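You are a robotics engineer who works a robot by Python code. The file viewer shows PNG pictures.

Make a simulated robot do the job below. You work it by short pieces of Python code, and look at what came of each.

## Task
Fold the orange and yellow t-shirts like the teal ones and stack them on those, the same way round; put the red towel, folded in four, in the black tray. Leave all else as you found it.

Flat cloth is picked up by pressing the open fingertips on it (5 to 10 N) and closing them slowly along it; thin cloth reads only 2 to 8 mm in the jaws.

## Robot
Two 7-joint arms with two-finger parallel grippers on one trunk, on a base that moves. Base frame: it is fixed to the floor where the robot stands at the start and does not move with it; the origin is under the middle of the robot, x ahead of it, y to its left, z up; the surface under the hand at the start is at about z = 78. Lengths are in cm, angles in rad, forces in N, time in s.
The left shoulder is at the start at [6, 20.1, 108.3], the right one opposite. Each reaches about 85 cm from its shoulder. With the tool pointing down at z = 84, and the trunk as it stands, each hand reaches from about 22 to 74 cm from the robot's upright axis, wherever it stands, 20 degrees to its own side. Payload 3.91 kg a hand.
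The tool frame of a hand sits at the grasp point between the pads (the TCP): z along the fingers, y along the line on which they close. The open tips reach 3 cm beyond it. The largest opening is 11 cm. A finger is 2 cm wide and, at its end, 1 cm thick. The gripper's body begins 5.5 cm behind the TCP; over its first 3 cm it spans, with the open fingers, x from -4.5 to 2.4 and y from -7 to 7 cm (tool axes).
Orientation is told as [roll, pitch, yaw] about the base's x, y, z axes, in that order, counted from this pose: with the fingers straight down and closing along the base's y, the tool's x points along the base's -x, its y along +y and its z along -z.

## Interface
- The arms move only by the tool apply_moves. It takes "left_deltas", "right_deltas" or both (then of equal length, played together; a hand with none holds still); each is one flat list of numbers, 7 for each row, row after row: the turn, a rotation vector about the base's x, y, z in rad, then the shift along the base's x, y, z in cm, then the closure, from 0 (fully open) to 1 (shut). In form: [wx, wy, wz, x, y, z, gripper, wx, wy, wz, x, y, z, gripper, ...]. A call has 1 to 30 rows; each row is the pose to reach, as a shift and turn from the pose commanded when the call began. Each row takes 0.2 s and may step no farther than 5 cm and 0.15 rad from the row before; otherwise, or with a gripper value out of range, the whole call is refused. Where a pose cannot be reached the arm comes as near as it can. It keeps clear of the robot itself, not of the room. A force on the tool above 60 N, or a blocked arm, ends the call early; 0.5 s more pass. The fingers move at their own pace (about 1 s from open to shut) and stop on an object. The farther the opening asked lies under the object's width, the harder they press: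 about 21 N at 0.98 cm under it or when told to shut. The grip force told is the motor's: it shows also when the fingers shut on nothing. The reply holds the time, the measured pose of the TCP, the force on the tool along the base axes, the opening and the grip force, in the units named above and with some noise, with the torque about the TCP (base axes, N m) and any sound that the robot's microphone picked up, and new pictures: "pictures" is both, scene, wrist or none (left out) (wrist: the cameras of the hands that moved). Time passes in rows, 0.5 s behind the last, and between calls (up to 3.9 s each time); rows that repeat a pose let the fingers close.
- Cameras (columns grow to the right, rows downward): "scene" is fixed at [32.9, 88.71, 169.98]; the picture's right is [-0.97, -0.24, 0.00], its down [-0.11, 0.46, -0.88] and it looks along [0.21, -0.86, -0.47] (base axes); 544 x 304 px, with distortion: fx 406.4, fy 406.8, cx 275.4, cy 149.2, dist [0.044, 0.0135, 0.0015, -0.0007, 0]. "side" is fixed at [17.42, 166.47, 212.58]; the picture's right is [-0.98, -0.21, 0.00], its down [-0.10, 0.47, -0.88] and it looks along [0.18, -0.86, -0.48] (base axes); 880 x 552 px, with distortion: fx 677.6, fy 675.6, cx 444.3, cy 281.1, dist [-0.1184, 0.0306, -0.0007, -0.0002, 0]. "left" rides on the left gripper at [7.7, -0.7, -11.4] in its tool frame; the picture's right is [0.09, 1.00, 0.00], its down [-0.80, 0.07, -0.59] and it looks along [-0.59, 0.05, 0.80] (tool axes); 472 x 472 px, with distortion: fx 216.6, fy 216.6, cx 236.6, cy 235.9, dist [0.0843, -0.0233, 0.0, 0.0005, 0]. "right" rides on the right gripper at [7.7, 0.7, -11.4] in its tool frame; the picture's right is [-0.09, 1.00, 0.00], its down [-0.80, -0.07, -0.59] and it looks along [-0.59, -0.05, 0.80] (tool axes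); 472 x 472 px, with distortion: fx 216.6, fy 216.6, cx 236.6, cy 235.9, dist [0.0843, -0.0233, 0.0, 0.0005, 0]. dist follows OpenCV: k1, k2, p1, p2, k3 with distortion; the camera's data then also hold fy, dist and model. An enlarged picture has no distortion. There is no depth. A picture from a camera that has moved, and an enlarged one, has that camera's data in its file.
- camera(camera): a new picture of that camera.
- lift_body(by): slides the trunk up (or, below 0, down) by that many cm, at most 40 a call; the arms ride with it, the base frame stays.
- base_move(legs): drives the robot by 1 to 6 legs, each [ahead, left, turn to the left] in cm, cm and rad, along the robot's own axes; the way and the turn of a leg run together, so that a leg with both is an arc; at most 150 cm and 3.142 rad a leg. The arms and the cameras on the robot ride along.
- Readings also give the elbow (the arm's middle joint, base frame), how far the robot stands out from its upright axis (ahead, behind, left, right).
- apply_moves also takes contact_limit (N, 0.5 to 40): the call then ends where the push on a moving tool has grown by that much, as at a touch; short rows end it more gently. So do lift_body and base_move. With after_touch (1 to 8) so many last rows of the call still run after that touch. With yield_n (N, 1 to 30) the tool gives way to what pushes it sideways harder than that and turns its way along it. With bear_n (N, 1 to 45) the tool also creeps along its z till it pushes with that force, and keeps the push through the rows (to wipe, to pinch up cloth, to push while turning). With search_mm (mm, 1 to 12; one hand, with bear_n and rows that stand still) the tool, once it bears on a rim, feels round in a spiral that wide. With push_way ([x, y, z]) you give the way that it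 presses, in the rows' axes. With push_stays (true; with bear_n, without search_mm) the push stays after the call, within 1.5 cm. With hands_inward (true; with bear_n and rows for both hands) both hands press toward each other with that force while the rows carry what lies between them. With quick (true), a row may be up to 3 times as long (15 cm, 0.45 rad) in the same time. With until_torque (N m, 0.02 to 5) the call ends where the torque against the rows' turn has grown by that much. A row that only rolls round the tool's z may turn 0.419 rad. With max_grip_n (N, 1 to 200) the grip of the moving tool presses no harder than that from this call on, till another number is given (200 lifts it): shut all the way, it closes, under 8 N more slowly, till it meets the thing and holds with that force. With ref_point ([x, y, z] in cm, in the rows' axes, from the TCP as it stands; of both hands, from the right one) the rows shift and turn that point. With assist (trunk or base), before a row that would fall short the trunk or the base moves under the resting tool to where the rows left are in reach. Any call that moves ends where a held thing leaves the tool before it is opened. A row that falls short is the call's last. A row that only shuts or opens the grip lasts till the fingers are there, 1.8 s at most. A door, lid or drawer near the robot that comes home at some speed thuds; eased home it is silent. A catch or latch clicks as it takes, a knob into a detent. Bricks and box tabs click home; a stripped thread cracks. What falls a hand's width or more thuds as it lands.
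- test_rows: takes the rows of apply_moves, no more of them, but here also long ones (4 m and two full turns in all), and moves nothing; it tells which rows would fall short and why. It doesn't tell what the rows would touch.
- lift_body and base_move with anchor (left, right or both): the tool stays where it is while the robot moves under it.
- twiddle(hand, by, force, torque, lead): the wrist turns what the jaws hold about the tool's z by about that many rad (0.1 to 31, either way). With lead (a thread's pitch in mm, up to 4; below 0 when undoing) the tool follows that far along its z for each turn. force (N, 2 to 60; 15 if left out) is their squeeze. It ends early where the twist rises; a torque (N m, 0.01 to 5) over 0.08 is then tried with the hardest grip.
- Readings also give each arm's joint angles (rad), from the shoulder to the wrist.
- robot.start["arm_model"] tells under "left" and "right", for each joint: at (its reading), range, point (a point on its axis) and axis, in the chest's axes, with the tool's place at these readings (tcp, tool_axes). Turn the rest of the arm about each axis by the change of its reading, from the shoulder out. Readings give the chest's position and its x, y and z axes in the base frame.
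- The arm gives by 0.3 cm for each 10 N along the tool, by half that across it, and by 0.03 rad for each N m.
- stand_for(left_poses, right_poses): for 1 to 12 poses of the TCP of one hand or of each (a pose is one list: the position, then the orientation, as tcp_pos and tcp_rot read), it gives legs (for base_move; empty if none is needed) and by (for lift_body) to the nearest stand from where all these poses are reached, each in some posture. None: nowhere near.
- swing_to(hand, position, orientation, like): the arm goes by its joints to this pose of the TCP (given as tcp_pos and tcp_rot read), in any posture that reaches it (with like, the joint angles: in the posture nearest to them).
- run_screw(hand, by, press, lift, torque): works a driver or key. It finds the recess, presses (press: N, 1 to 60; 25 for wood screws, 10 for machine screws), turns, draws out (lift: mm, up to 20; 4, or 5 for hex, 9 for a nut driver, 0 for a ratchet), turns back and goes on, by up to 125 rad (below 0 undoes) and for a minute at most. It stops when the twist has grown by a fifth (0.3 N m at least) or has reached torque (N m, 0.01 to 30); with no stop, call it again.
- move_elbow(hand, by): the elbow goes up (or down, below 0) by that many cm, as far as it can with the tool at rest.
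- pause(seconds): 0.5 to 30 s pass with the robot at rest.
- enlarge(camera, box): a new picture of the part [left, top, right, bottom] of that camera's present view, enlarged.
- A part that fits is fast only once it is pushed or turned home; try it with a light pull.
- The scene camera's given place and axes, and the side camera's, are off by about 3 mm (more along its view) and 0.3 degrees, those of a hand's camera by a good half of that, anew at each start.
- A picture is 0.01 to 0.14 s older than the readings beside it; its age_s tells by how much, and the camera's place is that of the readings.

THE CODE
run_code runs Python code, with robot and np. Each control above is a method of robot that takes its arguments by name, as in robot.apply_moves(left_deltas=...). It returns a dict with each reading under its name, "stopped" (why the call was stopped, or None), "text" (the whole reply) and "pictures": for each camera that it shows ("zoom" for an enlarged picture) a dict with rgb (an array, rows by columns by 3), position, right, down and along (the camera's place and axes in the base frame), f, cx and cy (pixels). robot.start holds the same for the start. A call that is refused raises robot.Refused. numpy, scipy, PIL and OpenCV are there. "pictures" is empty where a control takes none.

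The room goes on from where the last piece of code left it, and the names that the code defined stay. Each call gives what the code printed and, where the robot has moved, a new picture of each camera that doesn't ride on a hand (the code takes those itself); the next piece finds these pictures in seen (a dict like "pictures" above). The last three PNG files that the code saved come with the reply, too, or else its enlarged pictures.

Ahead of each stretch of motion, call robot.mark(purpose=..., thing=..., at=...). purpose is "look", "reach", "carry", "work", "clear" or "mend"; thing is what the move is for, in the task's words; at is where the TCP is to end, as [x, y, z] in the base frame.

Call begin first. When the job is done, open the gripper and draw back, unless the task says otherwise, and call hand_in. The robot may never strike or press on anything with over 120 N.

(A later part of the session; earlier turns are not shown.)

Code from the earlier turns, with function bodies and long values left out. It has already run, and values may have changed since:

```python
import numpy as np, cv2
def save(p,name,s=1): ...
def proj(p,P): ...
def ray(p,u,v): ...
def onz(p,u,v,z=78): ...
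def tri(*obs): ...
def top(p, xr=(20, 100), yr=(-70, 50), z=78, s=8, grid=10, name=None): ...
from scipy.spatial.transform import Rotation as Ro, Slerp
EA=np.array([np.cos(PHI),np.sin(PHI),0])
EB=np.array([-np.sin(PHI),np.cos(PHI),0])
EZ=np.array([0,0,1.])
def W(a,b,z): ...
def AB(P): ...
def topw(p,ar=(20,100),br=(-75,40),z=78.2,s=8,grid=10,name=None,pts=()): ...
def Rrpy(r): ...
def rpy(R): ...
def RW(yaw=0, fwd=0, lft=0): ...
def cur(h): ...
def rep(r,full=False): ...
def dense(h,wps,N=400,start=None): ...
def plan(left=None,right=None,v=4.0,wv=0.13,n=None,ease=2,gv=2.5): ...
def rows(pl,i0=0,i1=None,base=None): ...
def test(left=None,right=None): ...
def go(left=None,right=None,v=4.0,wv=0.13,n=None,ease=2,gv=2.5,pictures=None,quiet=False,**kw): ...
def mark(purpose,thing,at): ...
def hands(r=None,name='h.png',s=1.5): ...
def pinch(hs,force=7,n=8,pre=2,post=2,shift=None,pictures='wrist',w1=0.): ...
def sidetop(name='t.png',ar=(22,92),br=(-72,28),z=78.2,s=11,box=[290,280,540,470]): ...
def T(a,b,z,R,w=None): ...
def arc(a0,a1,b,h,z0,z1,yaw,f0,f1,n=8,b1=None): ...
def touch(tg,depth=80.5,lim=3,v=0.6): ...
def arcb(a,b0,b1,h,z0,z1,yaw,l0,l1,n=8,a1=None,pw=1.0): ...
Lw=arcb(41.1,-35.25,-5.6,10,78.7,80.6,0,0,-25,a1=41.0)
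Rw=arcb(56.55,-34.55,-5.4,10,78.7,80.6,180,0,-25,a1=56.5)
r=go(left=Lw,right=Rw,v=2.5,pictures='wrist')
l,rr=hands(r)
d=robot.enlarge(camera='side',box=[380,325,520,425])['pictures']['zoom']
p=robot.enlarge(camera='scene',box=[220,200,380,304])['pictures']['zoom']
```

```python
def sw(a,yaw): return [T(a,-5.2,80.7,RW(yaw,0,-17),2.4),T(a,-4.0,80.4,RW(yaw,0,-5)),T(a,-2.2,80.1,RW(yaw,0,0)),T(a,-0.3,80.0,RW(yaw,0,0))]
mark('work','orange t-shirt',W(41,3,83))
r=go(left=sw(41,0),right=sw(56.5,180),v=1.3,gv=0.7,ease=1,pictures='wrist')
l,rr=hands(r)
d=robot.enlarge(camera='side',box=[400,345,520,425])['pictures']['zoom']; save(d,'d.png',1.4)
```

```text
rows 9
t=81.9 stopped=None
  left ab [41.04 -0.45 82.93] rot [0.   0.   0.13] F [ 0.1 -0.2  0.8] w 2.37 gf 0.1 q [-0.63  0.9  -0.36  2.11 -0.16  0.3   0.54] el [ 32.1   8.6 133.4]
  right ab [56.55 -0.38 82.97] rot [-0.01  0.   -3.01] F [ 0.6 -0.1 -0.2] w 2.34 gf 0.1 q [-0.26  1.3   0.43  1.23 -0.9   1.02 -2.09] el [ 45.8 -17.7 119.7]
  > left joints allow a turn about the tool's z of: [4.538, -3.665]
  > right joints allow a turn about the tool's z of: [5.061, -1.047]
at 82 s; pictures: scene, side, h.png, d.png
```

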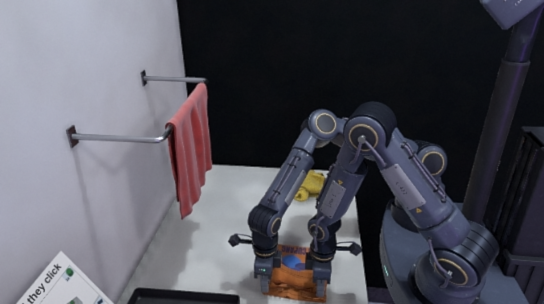

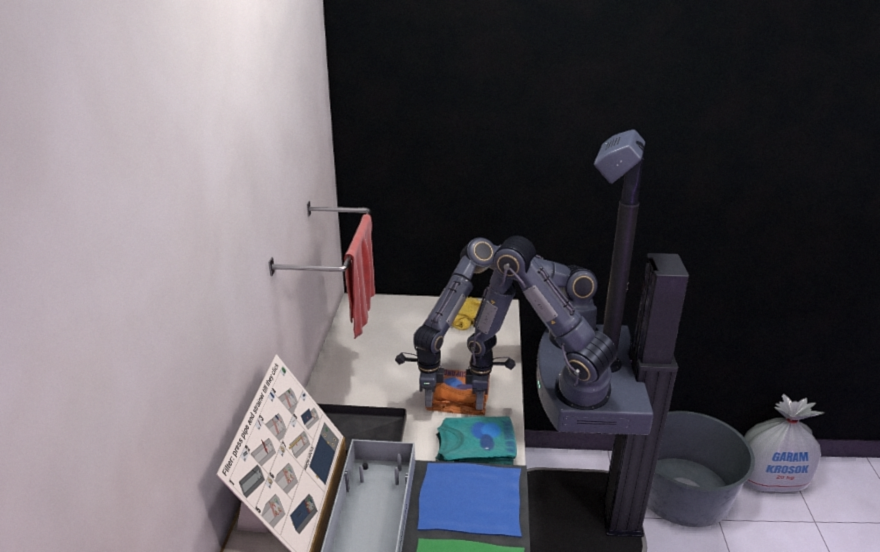

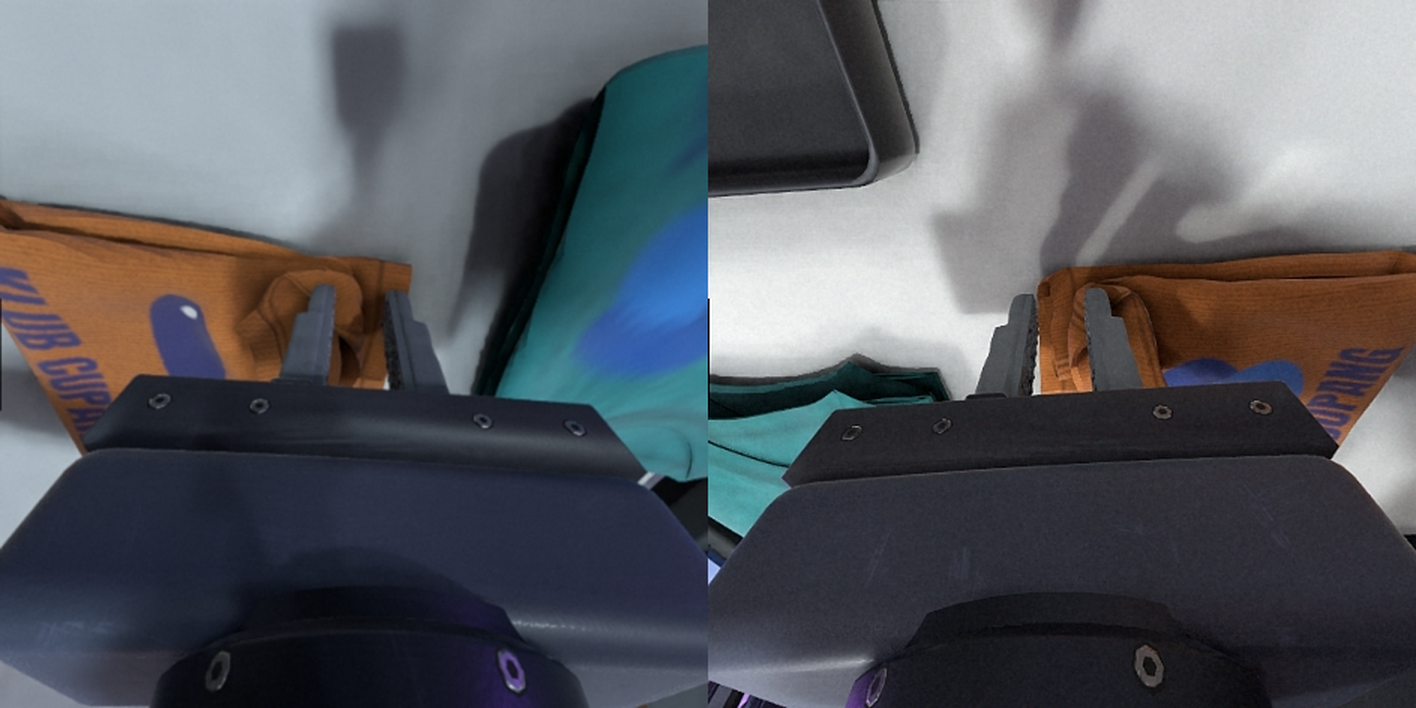

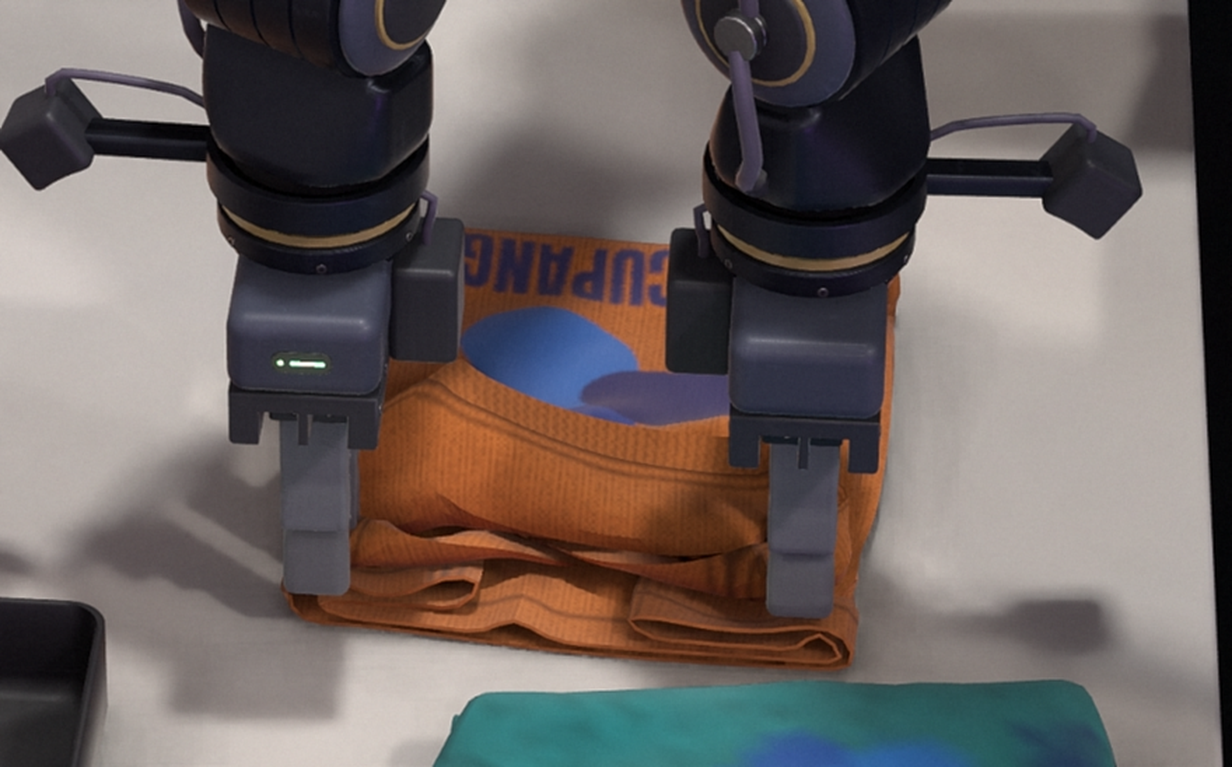

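```python
def sw(a,yaw): return [T(a,1.5,79.95,RW(yaw,0,0),2.0),T(a,3.0,79.8,RW(yaw,0,0),1.4),T(a,4.3,79.8,RW(yaw,0,0),1.2),T(a,4.6,81.5,RW(yaw,0,0),1.5),T(a,2.5,84,RW(yaw,0,0),4),T(a,-1.5,84,RW(yaw,0,0),6.5)]
r=go(left=sw(41,0),right=sw(56.5,180),v=1.4,gv=1.2,ease=1,pictures='wrist')
l,rr=hands(r)
d=robot.enlarge(camera='side',box=[400,345,520,425])['pictures']['zoom']; save(d,'d.png',1.4)
save(np.hstack([topw(l,ar=(34,62),br=(-24,8),z=79.5,s=20,grid=2),topw(rr,ar=(34,62),br=(-24,8),z=79.5,s=20,grid=2)]),'t.png')
```

```text
rows 12
t=84.7 stopped=None
  left ab [40.98 -1.53 86.94] rot [-0.    0.    0.13] F [0.  0.1 0. ] w 6.53 gf 0.0 q [-0.7   0.79 -0.36  2.11 -0.16  0.42  0.56] el [ 28.9   9.4 136. ]
  right ab [56.5  -1.45 87.  ] rot [ 0. -0. -3.] F [ 0.7  0.  -0.5] w 6.53 gf 0.1 q [-0.26  1.21  0.45  1.27 -0.86  1.08 -2.12] el [ 45.1 -19.1 122.3]
  > left joints allow a turn about the tool's z of: [4.363, -3.665]
  > right joints allow a turn about the tool's z of: [5.411, -1.047]
at 85 s; pictures: scene, side, h.png, d.png, t.png
```

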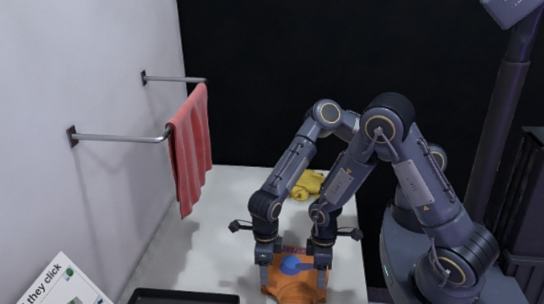

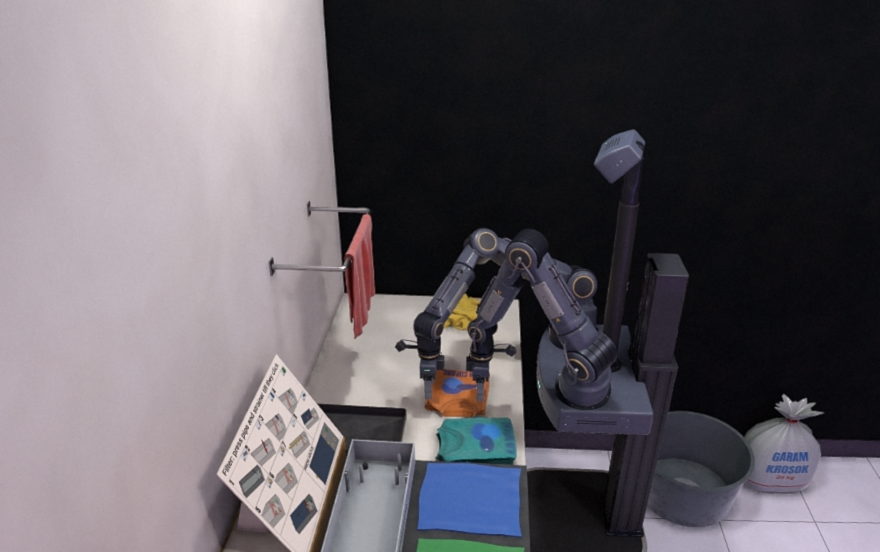

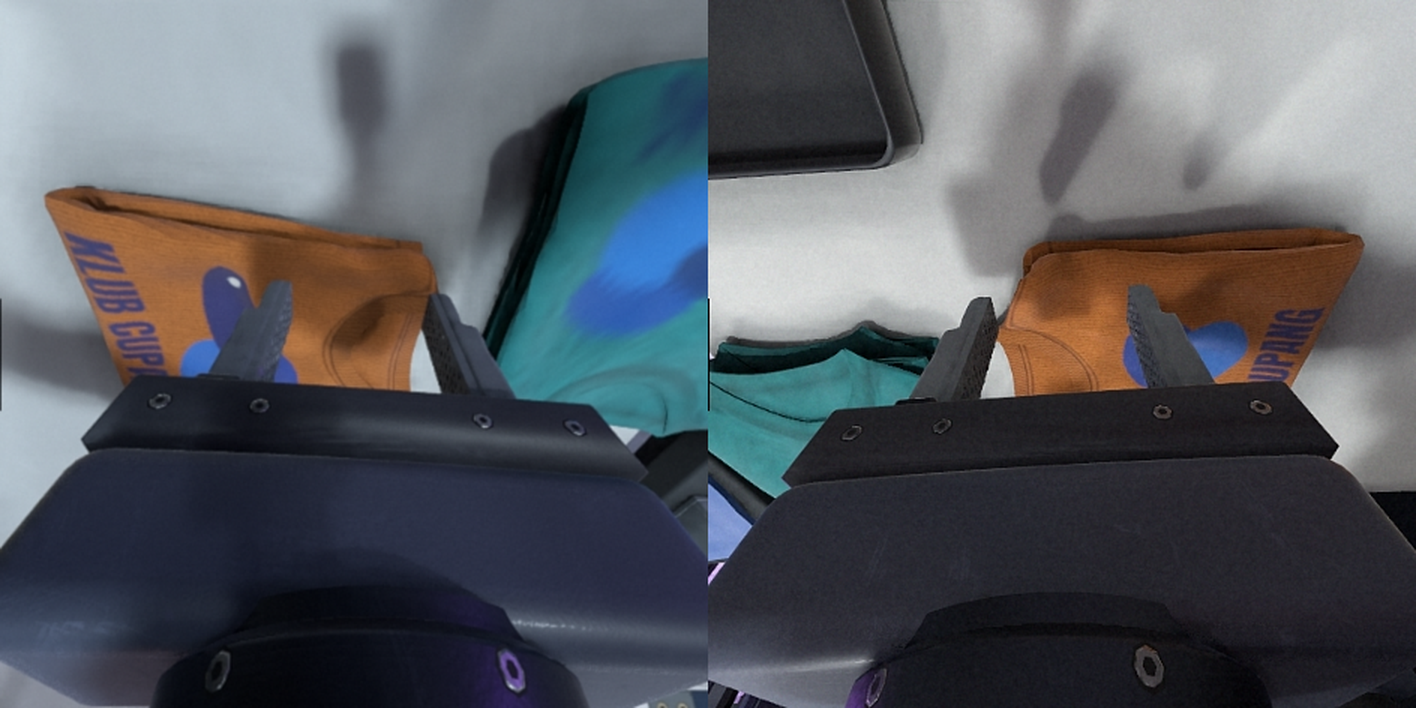

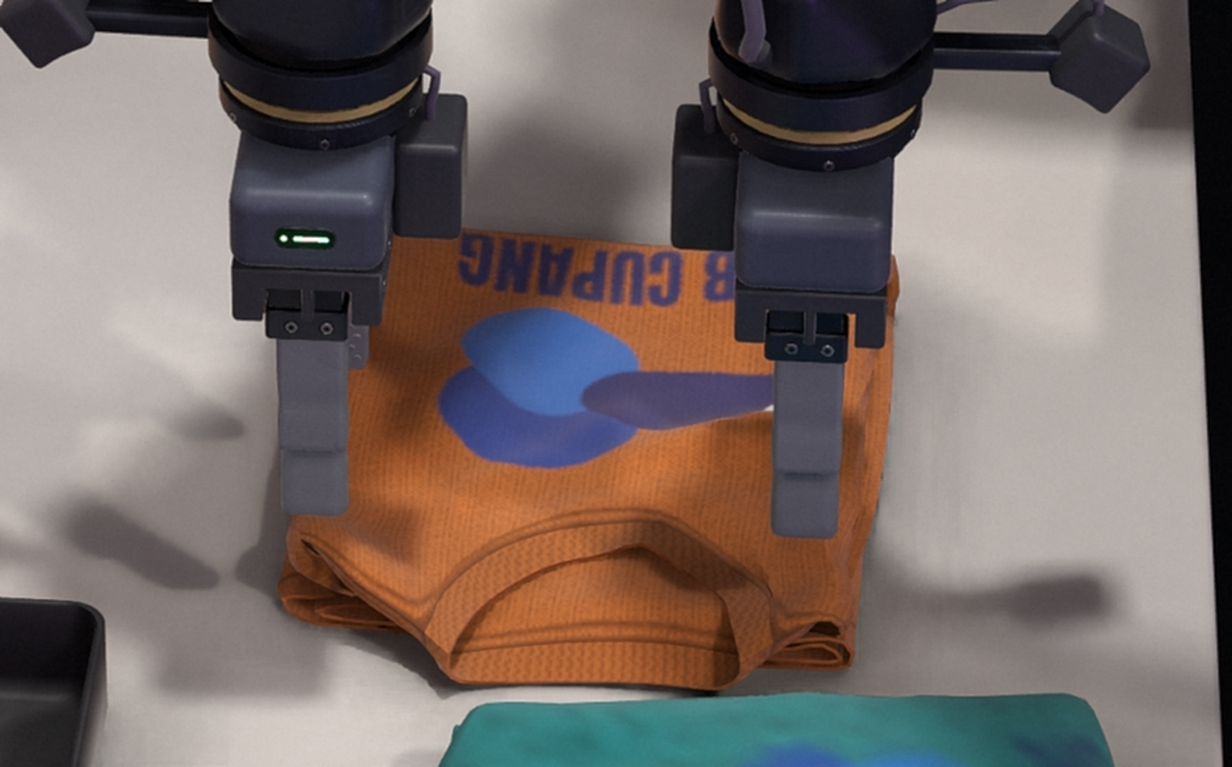

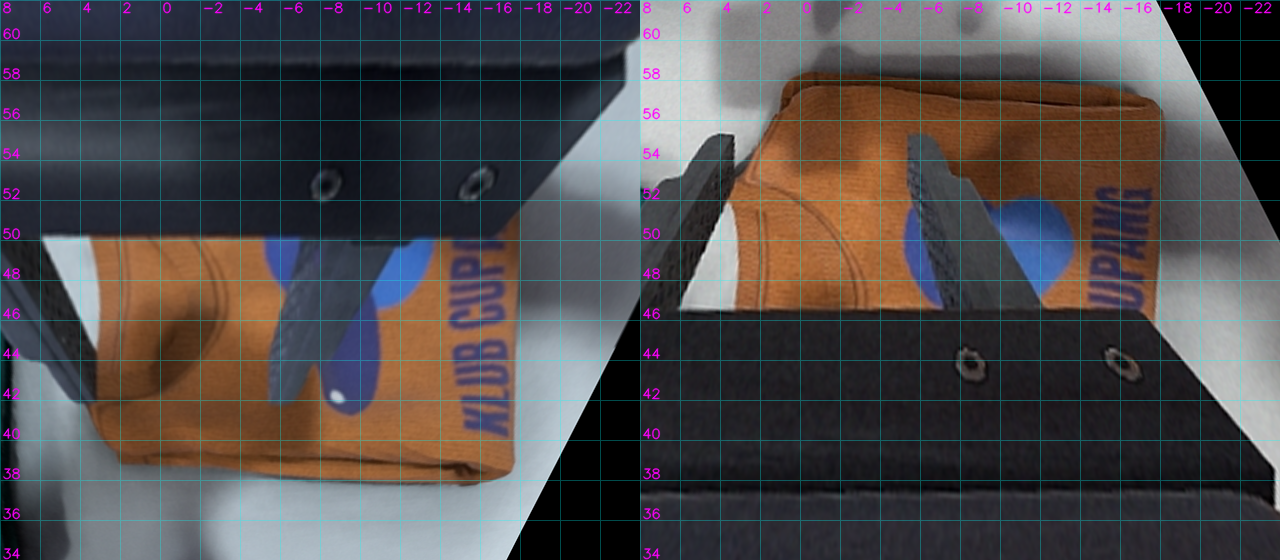

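```python
mark('reach','orange t-shirt',W(41,-2.7,82))
r=go(left=[(W(40.9,-2.7,84.6),None,None)],right=[(W(55.9,-3.6,84.6),None,None)],v=1.5,ease=0,quiet=True)
r=touch(dict(left=(40.9,-2.7,81),right=(55.9,-3.6,81)))
r=pinch(['left','right'],force=9,n=11,pre=2,post=3)
l,rr=hands(r)
d=robot.enlarge(camera='side',box=[400,345,520,425])['pictures']['zoom']; save(d,'d.png',1.4)
```

```text
rows 7
t=88.1 stopped=stopped in row 7 (left hand): the force on the tool changed by as much as was asked; the commanded pose now lies on the row's line, as far along as the tool got
  left ab [40.85 -2.68 82.03] rot [-0.    0.    0.13] F [-0.1  0.6  3. ] w 6.53 gf 0.1 q [-0.67  0.96 -0.34  2.08 -0.14  0.29  0.58] el [ 32.6   6.8 132.5]
  right ab [55.88 -3.51 82.08] rot [ 0. -0. -3.] F [ 0.7 -0.4  1.7] w 6.53 gf 0.5 q [-0.21  1.26  0.4   1.33 -0.91  0.97 -2.1 ] el [ 46.  -19.7 120.5]
  > left joints allow a turn about the tool's z of: [4.538, -3.665]
  > right joints allow a turn about the tool's z of: [4.712, -1.047]
  > stopped in row 7 (left hand): the force on the tool changed by as much as was asked; the commanded pose now lies on the row's line, as far along as the tool got
t=94.2 stopped=None
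  left ab [41.   -2.8  81.98] rot [-0.   -0.    0.14] F [ 0.7 -1.4  7.8] w 1.02 gf 19.9 q [-0.67  0.96 -0.34  2.07 -0.13  0.29  0.58] el [ 32.6   6.7 132.4]
  right ab [55.92 -3.47 81.97] rot [-0. -0. -3.] F [-0.1  0.7  9.4] w 1.41 gf 19.7 q [-0.21  1.26  0.4   1.33 -0.9   0.96 -2.1 ] el [ 46.1 -19.7 120.3]
  > left joints allow a turn about the tool's z of: [4.538, -3.665]
  > right joints allow a turn about the tool's z of: [4.538, -1.047]
at 95 s; pictures: scene, side, h.png, d.png
```

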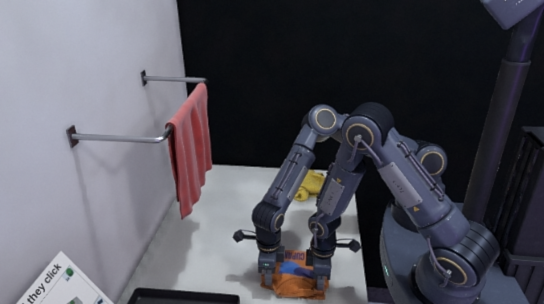

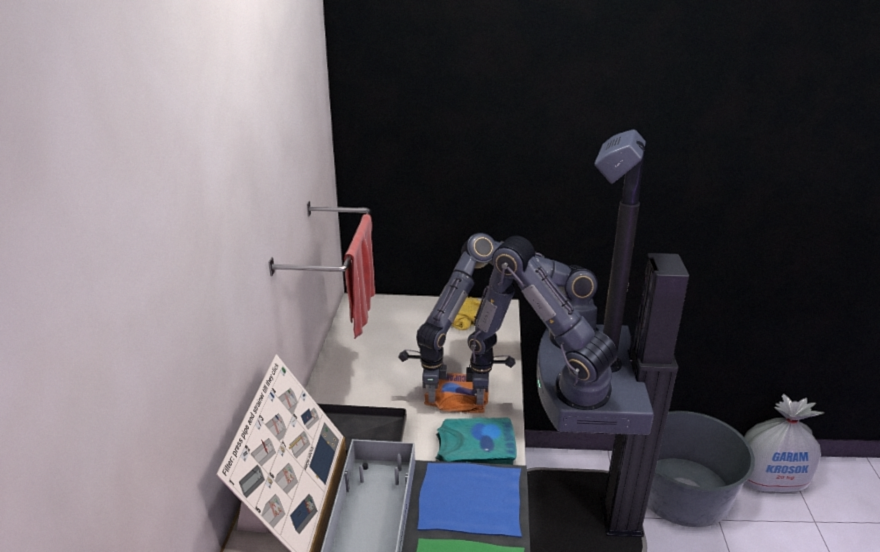

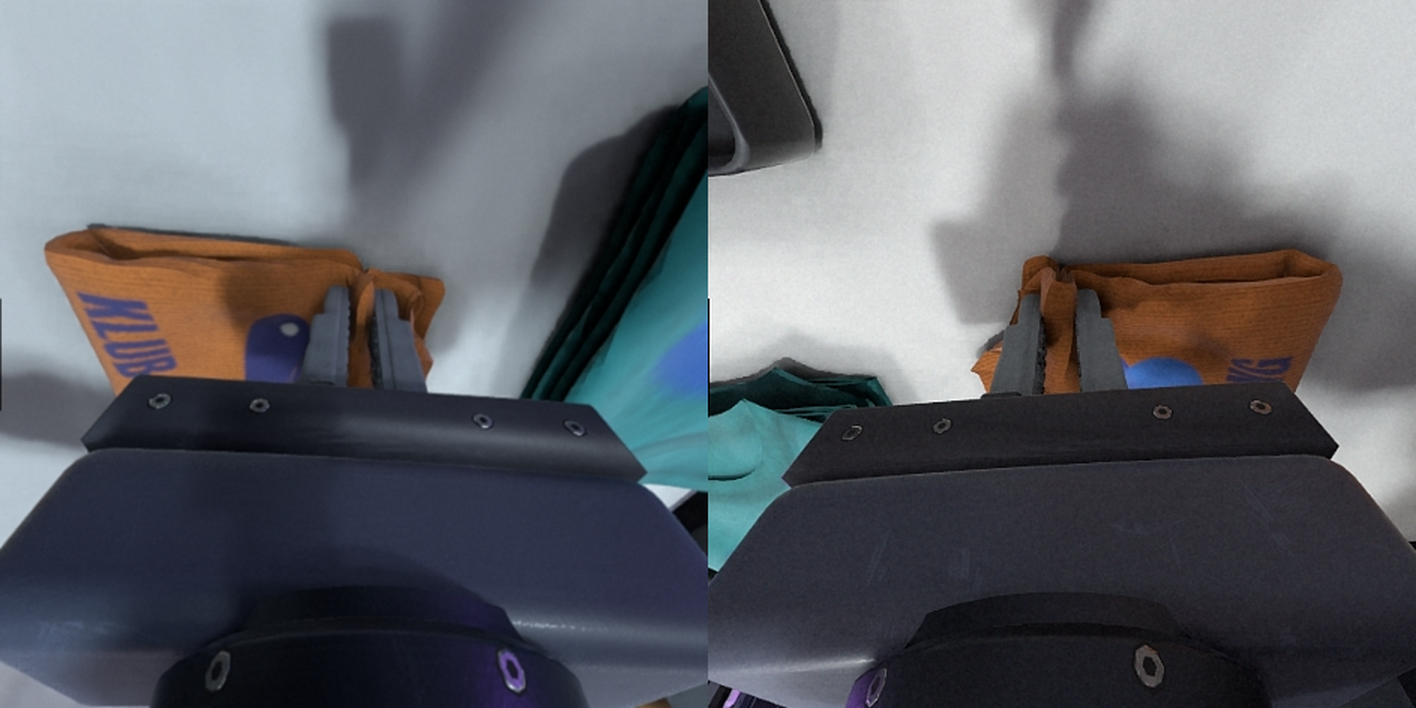

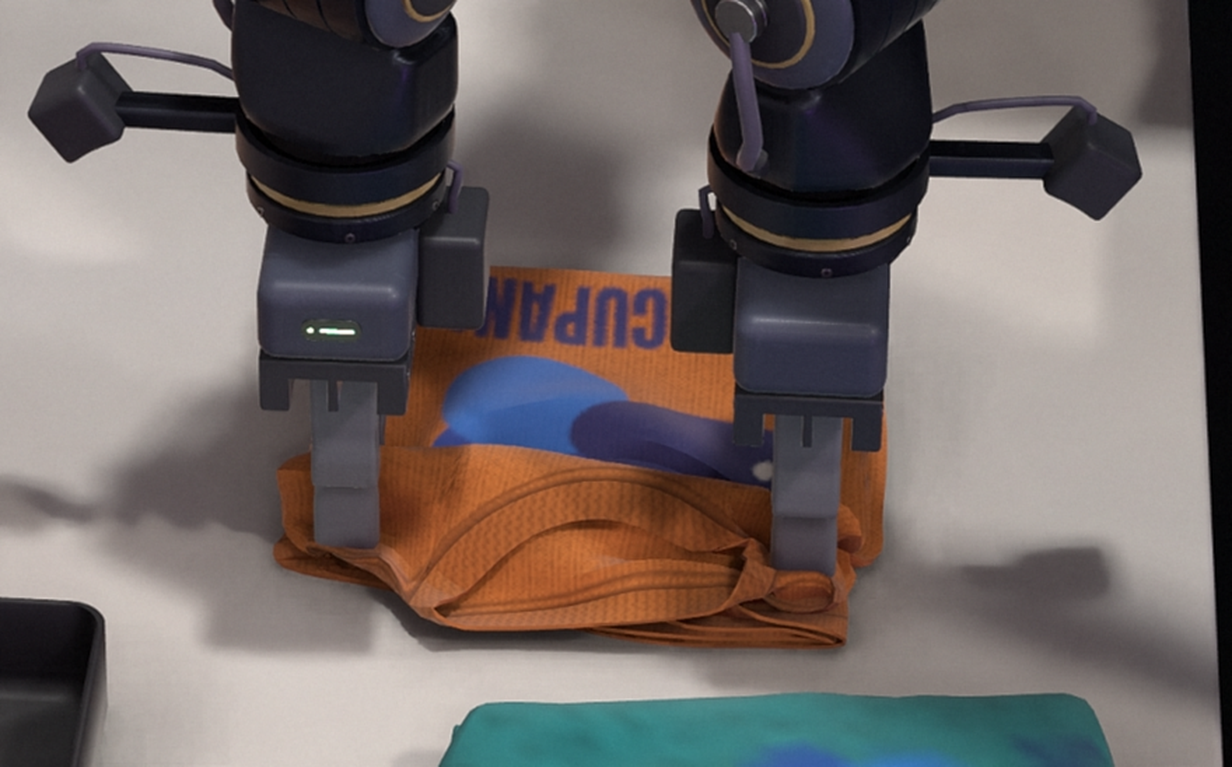

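```python
mark('carry','orange t-shirt',W(42.6,23.5,85.7))
r=go(left=[(W(41,-3.3,84.5),None,None),(W(41,-3.8,89),None,None)],right=[(W(55.9,-4.0,84.5),None,None),(W(55.9,-4.5,89),None,None)],v=1.5,ease=1,pictures='wrist')
l,rr=hands(r)
d=robot.enlarge(camera='side',box=[400,335,520,425])['pictures']['zoom']; save(d,'d.png',1.4)
```

```text
rows 6
t=97.1 stopped=None
  left ab [40.91 -3.66 88.78] rot [ 0.   -0.    0.14] F [ 0.3  0.2 -0.3] w 0.98 gf 19.2 q [-0.77  0.77 -0.36  2.08 -0.13  0.5   0.61] el [ 27.5   8.5 136.8]
  right ab [55.84 -4.63 88.59] rot [ 0.   -0.01 -3.  ] F [ 0.8 -0.1 -1.2] w 1.33 gf 17.6 q [-0.21  1.12  0.45  1.38 -0.84  1.07 -2.13] el [ 44.6 -21.9 124.4]
  > left joints allow a turn about the tool's z of: [4.538, -3.491]
  > right joints allow a turn about the tool's z of: [5.411, -1.047]
at 98 s; pictures: scene, side, h.png, d.png
```

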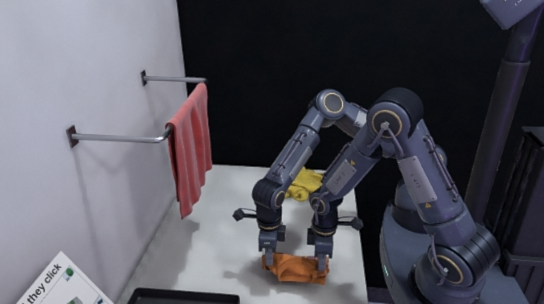

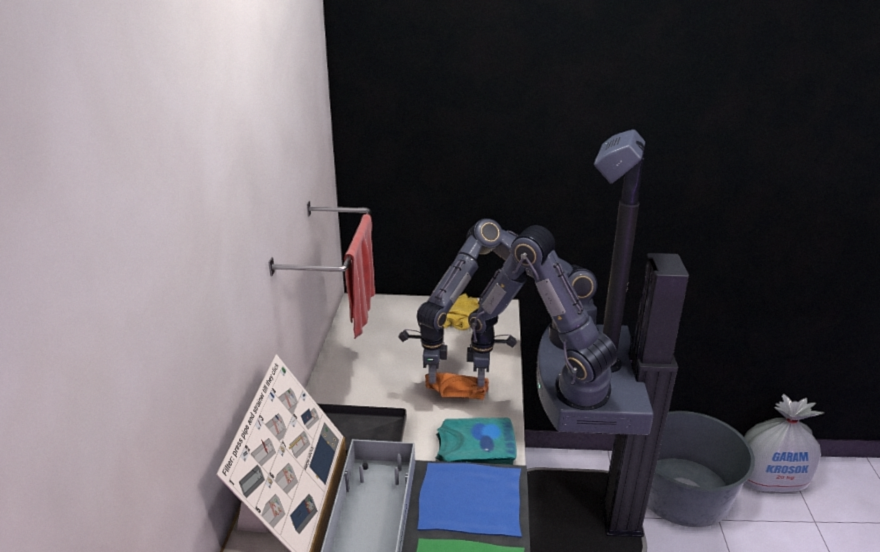

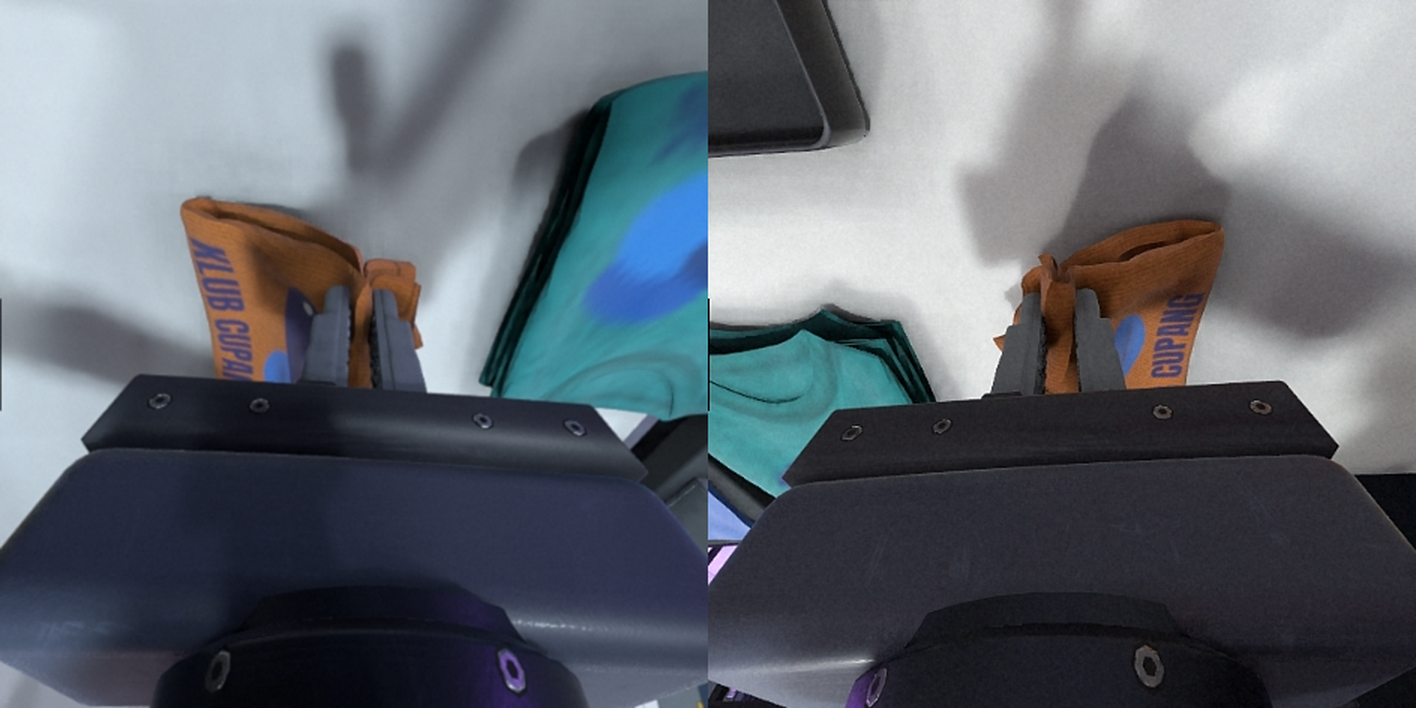

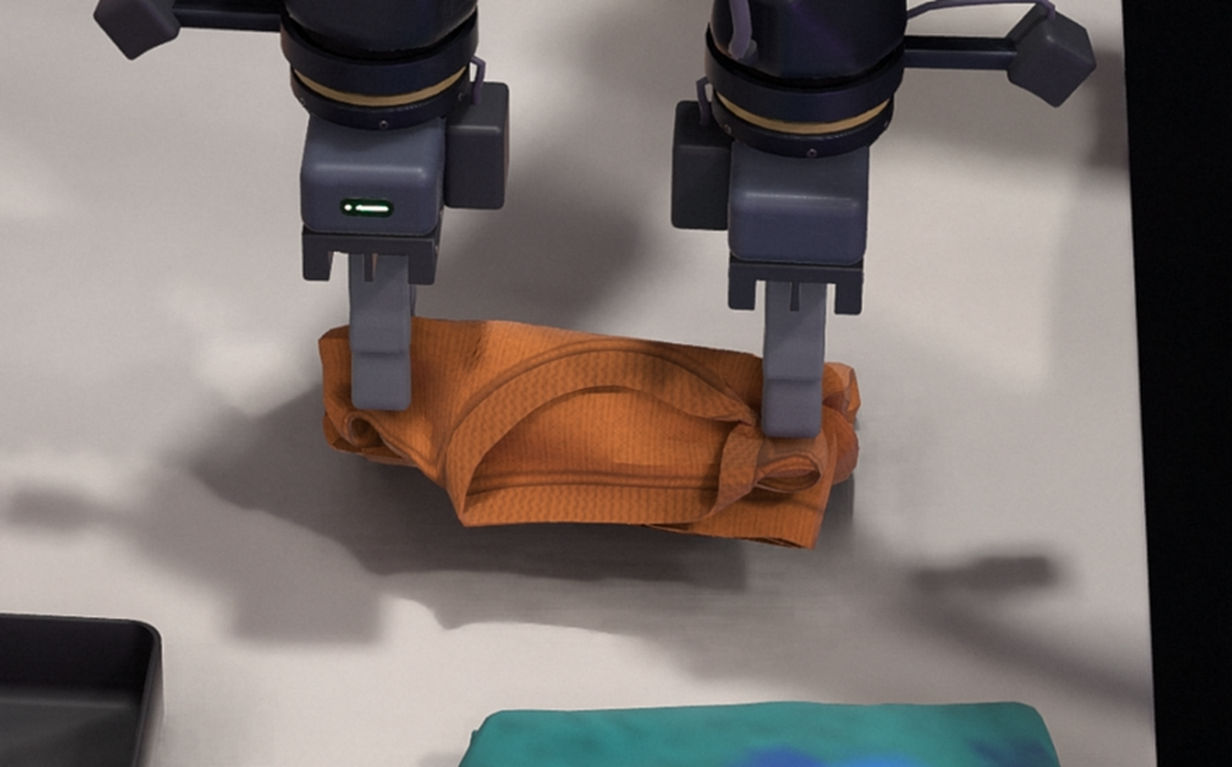

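```python
def rigid(seq):
    # seq of (mid a, mid b, z, turn deg[, lean fwd deg]) moves both hands as one body, from where they stand
    pl,Rl,_=cur('left'); pr,Rr,_=cur('right'); m=(pl+pr)/2; Lw=[];Rw=[]
    for s in seq:
        Q=Ro.from_rotvec(-EB*np.radians(s[4] if len(s)>4 else 0)).as_matrix()@Ro.from_rotvec(EZ*np.radians(s[3])).as_matrix(); M=W(*s[:3])
        Lw.append((M+Q@(pl-m),Q@Rl,None)); Rw.append((M+Q@(pr-m),Q@Rr,None))
    return Lw,Rw
Lw,Rw=rigid([(48,-4,93,-4),(46.8,-2.5,96.5,-15),(45,0.5,98.5,-30),(42.5,4.5,99,-45),(40,9,99,-60),(37.5,13,98.8,-74),(35.8,15.4,98.3,-84.5)])
test(left=Lw,right=Rw)
r=go(left=Lw,right=Rw,v=2.5,wv=0.1,pictures='wrist')
l,rr=hands(r)
d=robot.enlarge(camera='side',box=[410,350,550,470])['pictures']['zoom']; save(d,'d.png',1.4)
```

```text
every row is in reach
rows 18
t=103.5 stopped=None
  left ab [35.56 22.88 98.37] rot [-0.01  0.   -1.33] F [ 0.  -0.1  0.1] w 0.86 gf 16.4 q [-0.21  0.04 -0.49  2.24 -0.45  0.83 -1.45] el [  9.4  24.6 140.2]
  right ab [36.    8.   98.22] rot [ 0.01 -0.    1.81] F [ 0.5 -0.2 -0.8] w 1.26 gf 16.4 q [-0.81  0.88  0.27  1.61 -0.45  1.02 -0.35] el [ 31.6 -13.9 135. ]
  > left joints allow a turn about the tool's z of: [1.571, -4.363]
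  > right joints allow a turn about the tool's z of: [4.189, -3.142]
at 105 s; pictures: scene, side, h.png, d.png
```

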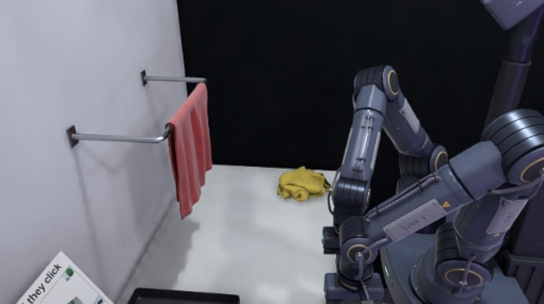

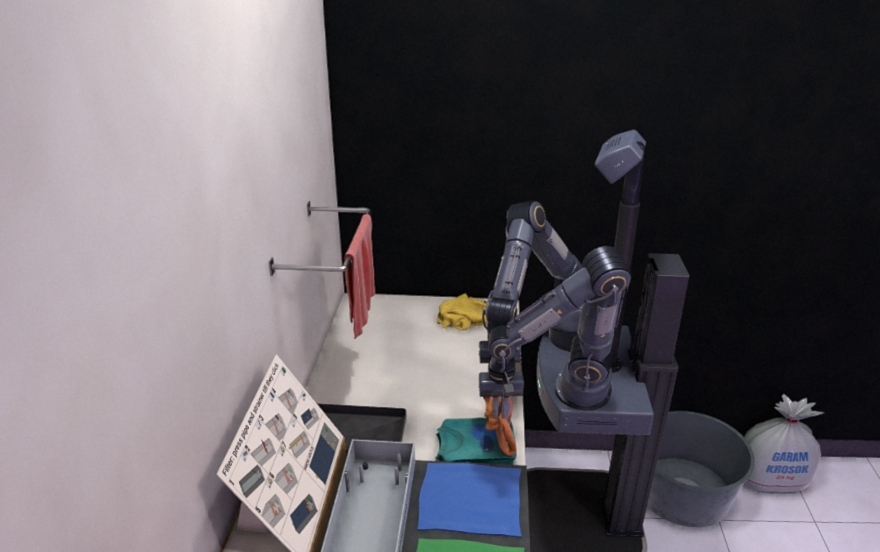

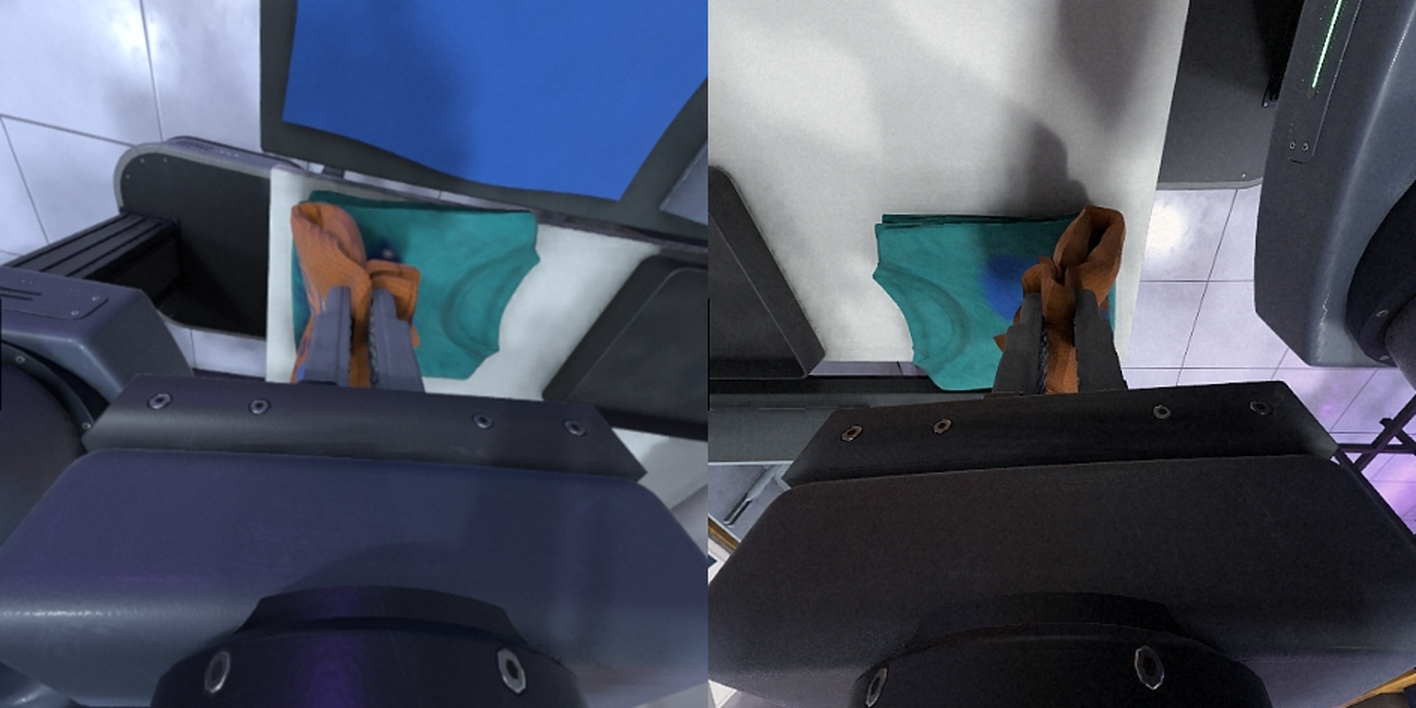

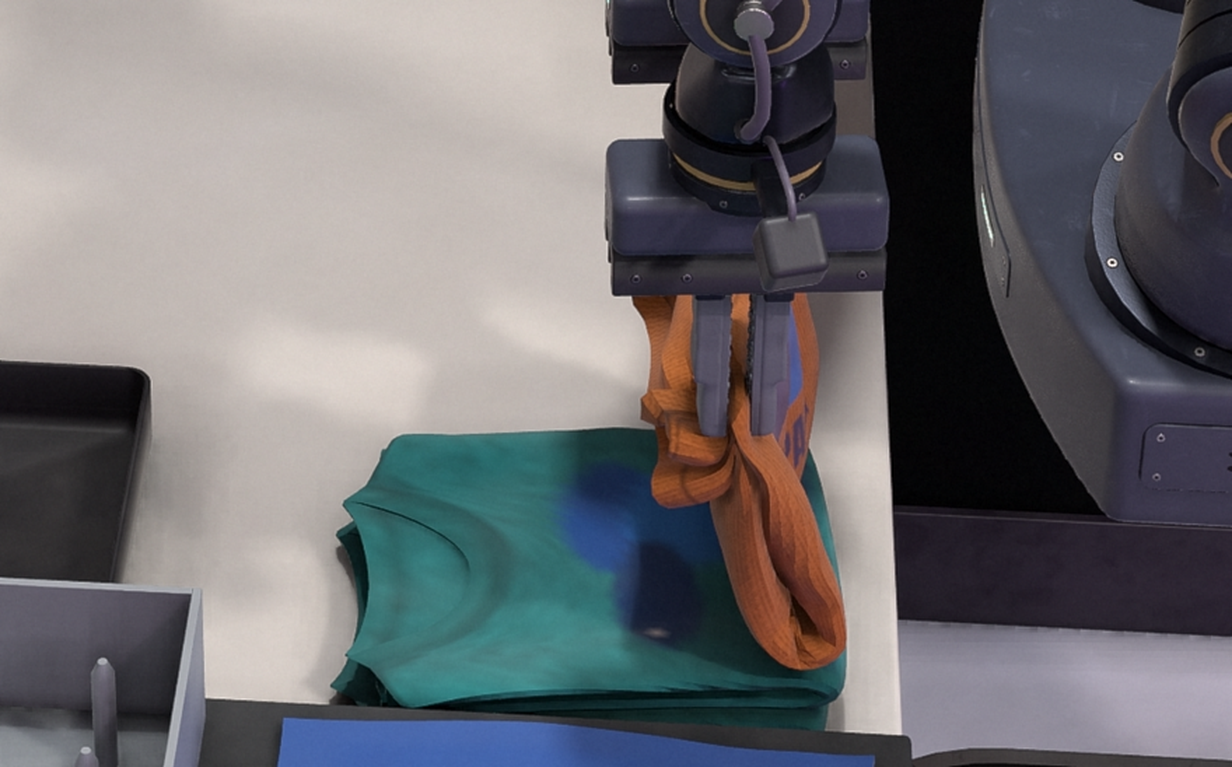

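```python
save(np.hstack([topw(l,ar=(24,58),br=(2,32),z=80.9,s=18,grid=2),topw(rr,ar=(24,58),br=(2,32),z=80.9,s=18,grid=2)]),'t.png')
for o in [((l,540/1.5,260/1.5),(rr,915/1.5-472,358/1.5),(d,346/1.4,657/1.4)),((l,498/1.5,350/1.5),(rr,873/1.5-472,277/1.5),(d,343/1.4,502/1.4))]:
    X,e=tri(*o); print(AB(X),np.array(e))
```

```text
[52.25 22.65 80.5 ] [0.13 0.16 0.15]
[53.15 12.96 80.85] [0.2  0.06 0.18]
at 105 s; pictures: t.png
```

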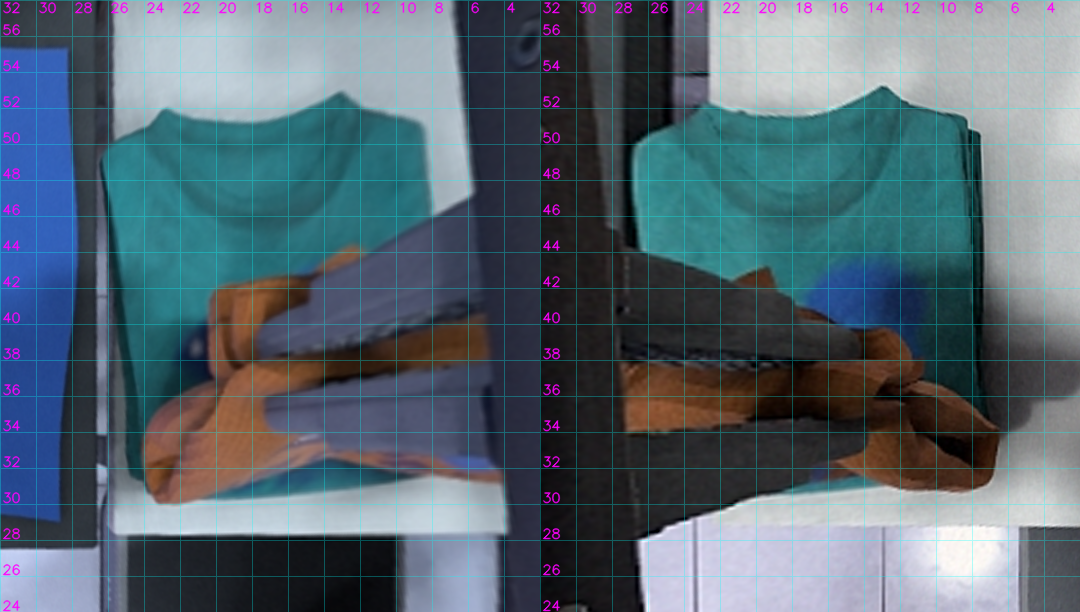

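```python
Lw,Rw=rigid([(36.3,15.8,95.6,0.5),(38.6,16.1,92.7,1),(41.2,16.4,89.2,1),(42.7,16.55,86.8,1),(43.0,16.6,85.7,1)])
r=go(left=Lw,right=Rw,v=1.6,pictures='wrist')
l,rr=hands(r)
d=robot.enlarge(camera='side',box=[410,360,550,480])['pictures']['zoom']; save(d,'d.png',1.4)
save(np.hstack([topw(l,ar=(24,58),br=(2,32),z=82,s=18,grid=2),topw(rr,ar=(24,58),br=(2,32),z=82,s=18,grid=2)]),'t.png')
```

```text
rows 12
t=109.0 stopped=None
  left ab [42.45 23.84 86.44] rot [-0.01 -0.   -1.32] F [-3.8 -1.9 21.8] w 0.86 gf 16.4 q [ 0.02  0.56 -0.43  2.06 -0.24  0.44 -1.62] el [ 26.3  25.6 135.2]
  right ab [43.19  9.12 86.26] rot [ 0.01 -0.01  1.82] F [-2.7 -1.9 16.9] w 1.3 gf 17.7 q [-0.7   1.2   0.18  1.43 -0.54  0.86 -0.46] el [ 37.   -8.6 127. ]
  > left joints allow a turn about the tool's z of: [2.094, -4.887]
  > right joints allow a turn about the tool's z of: [4.363, -2.793]
at 109 s; pictures: scene, side, h.png, d.png, t.png
```

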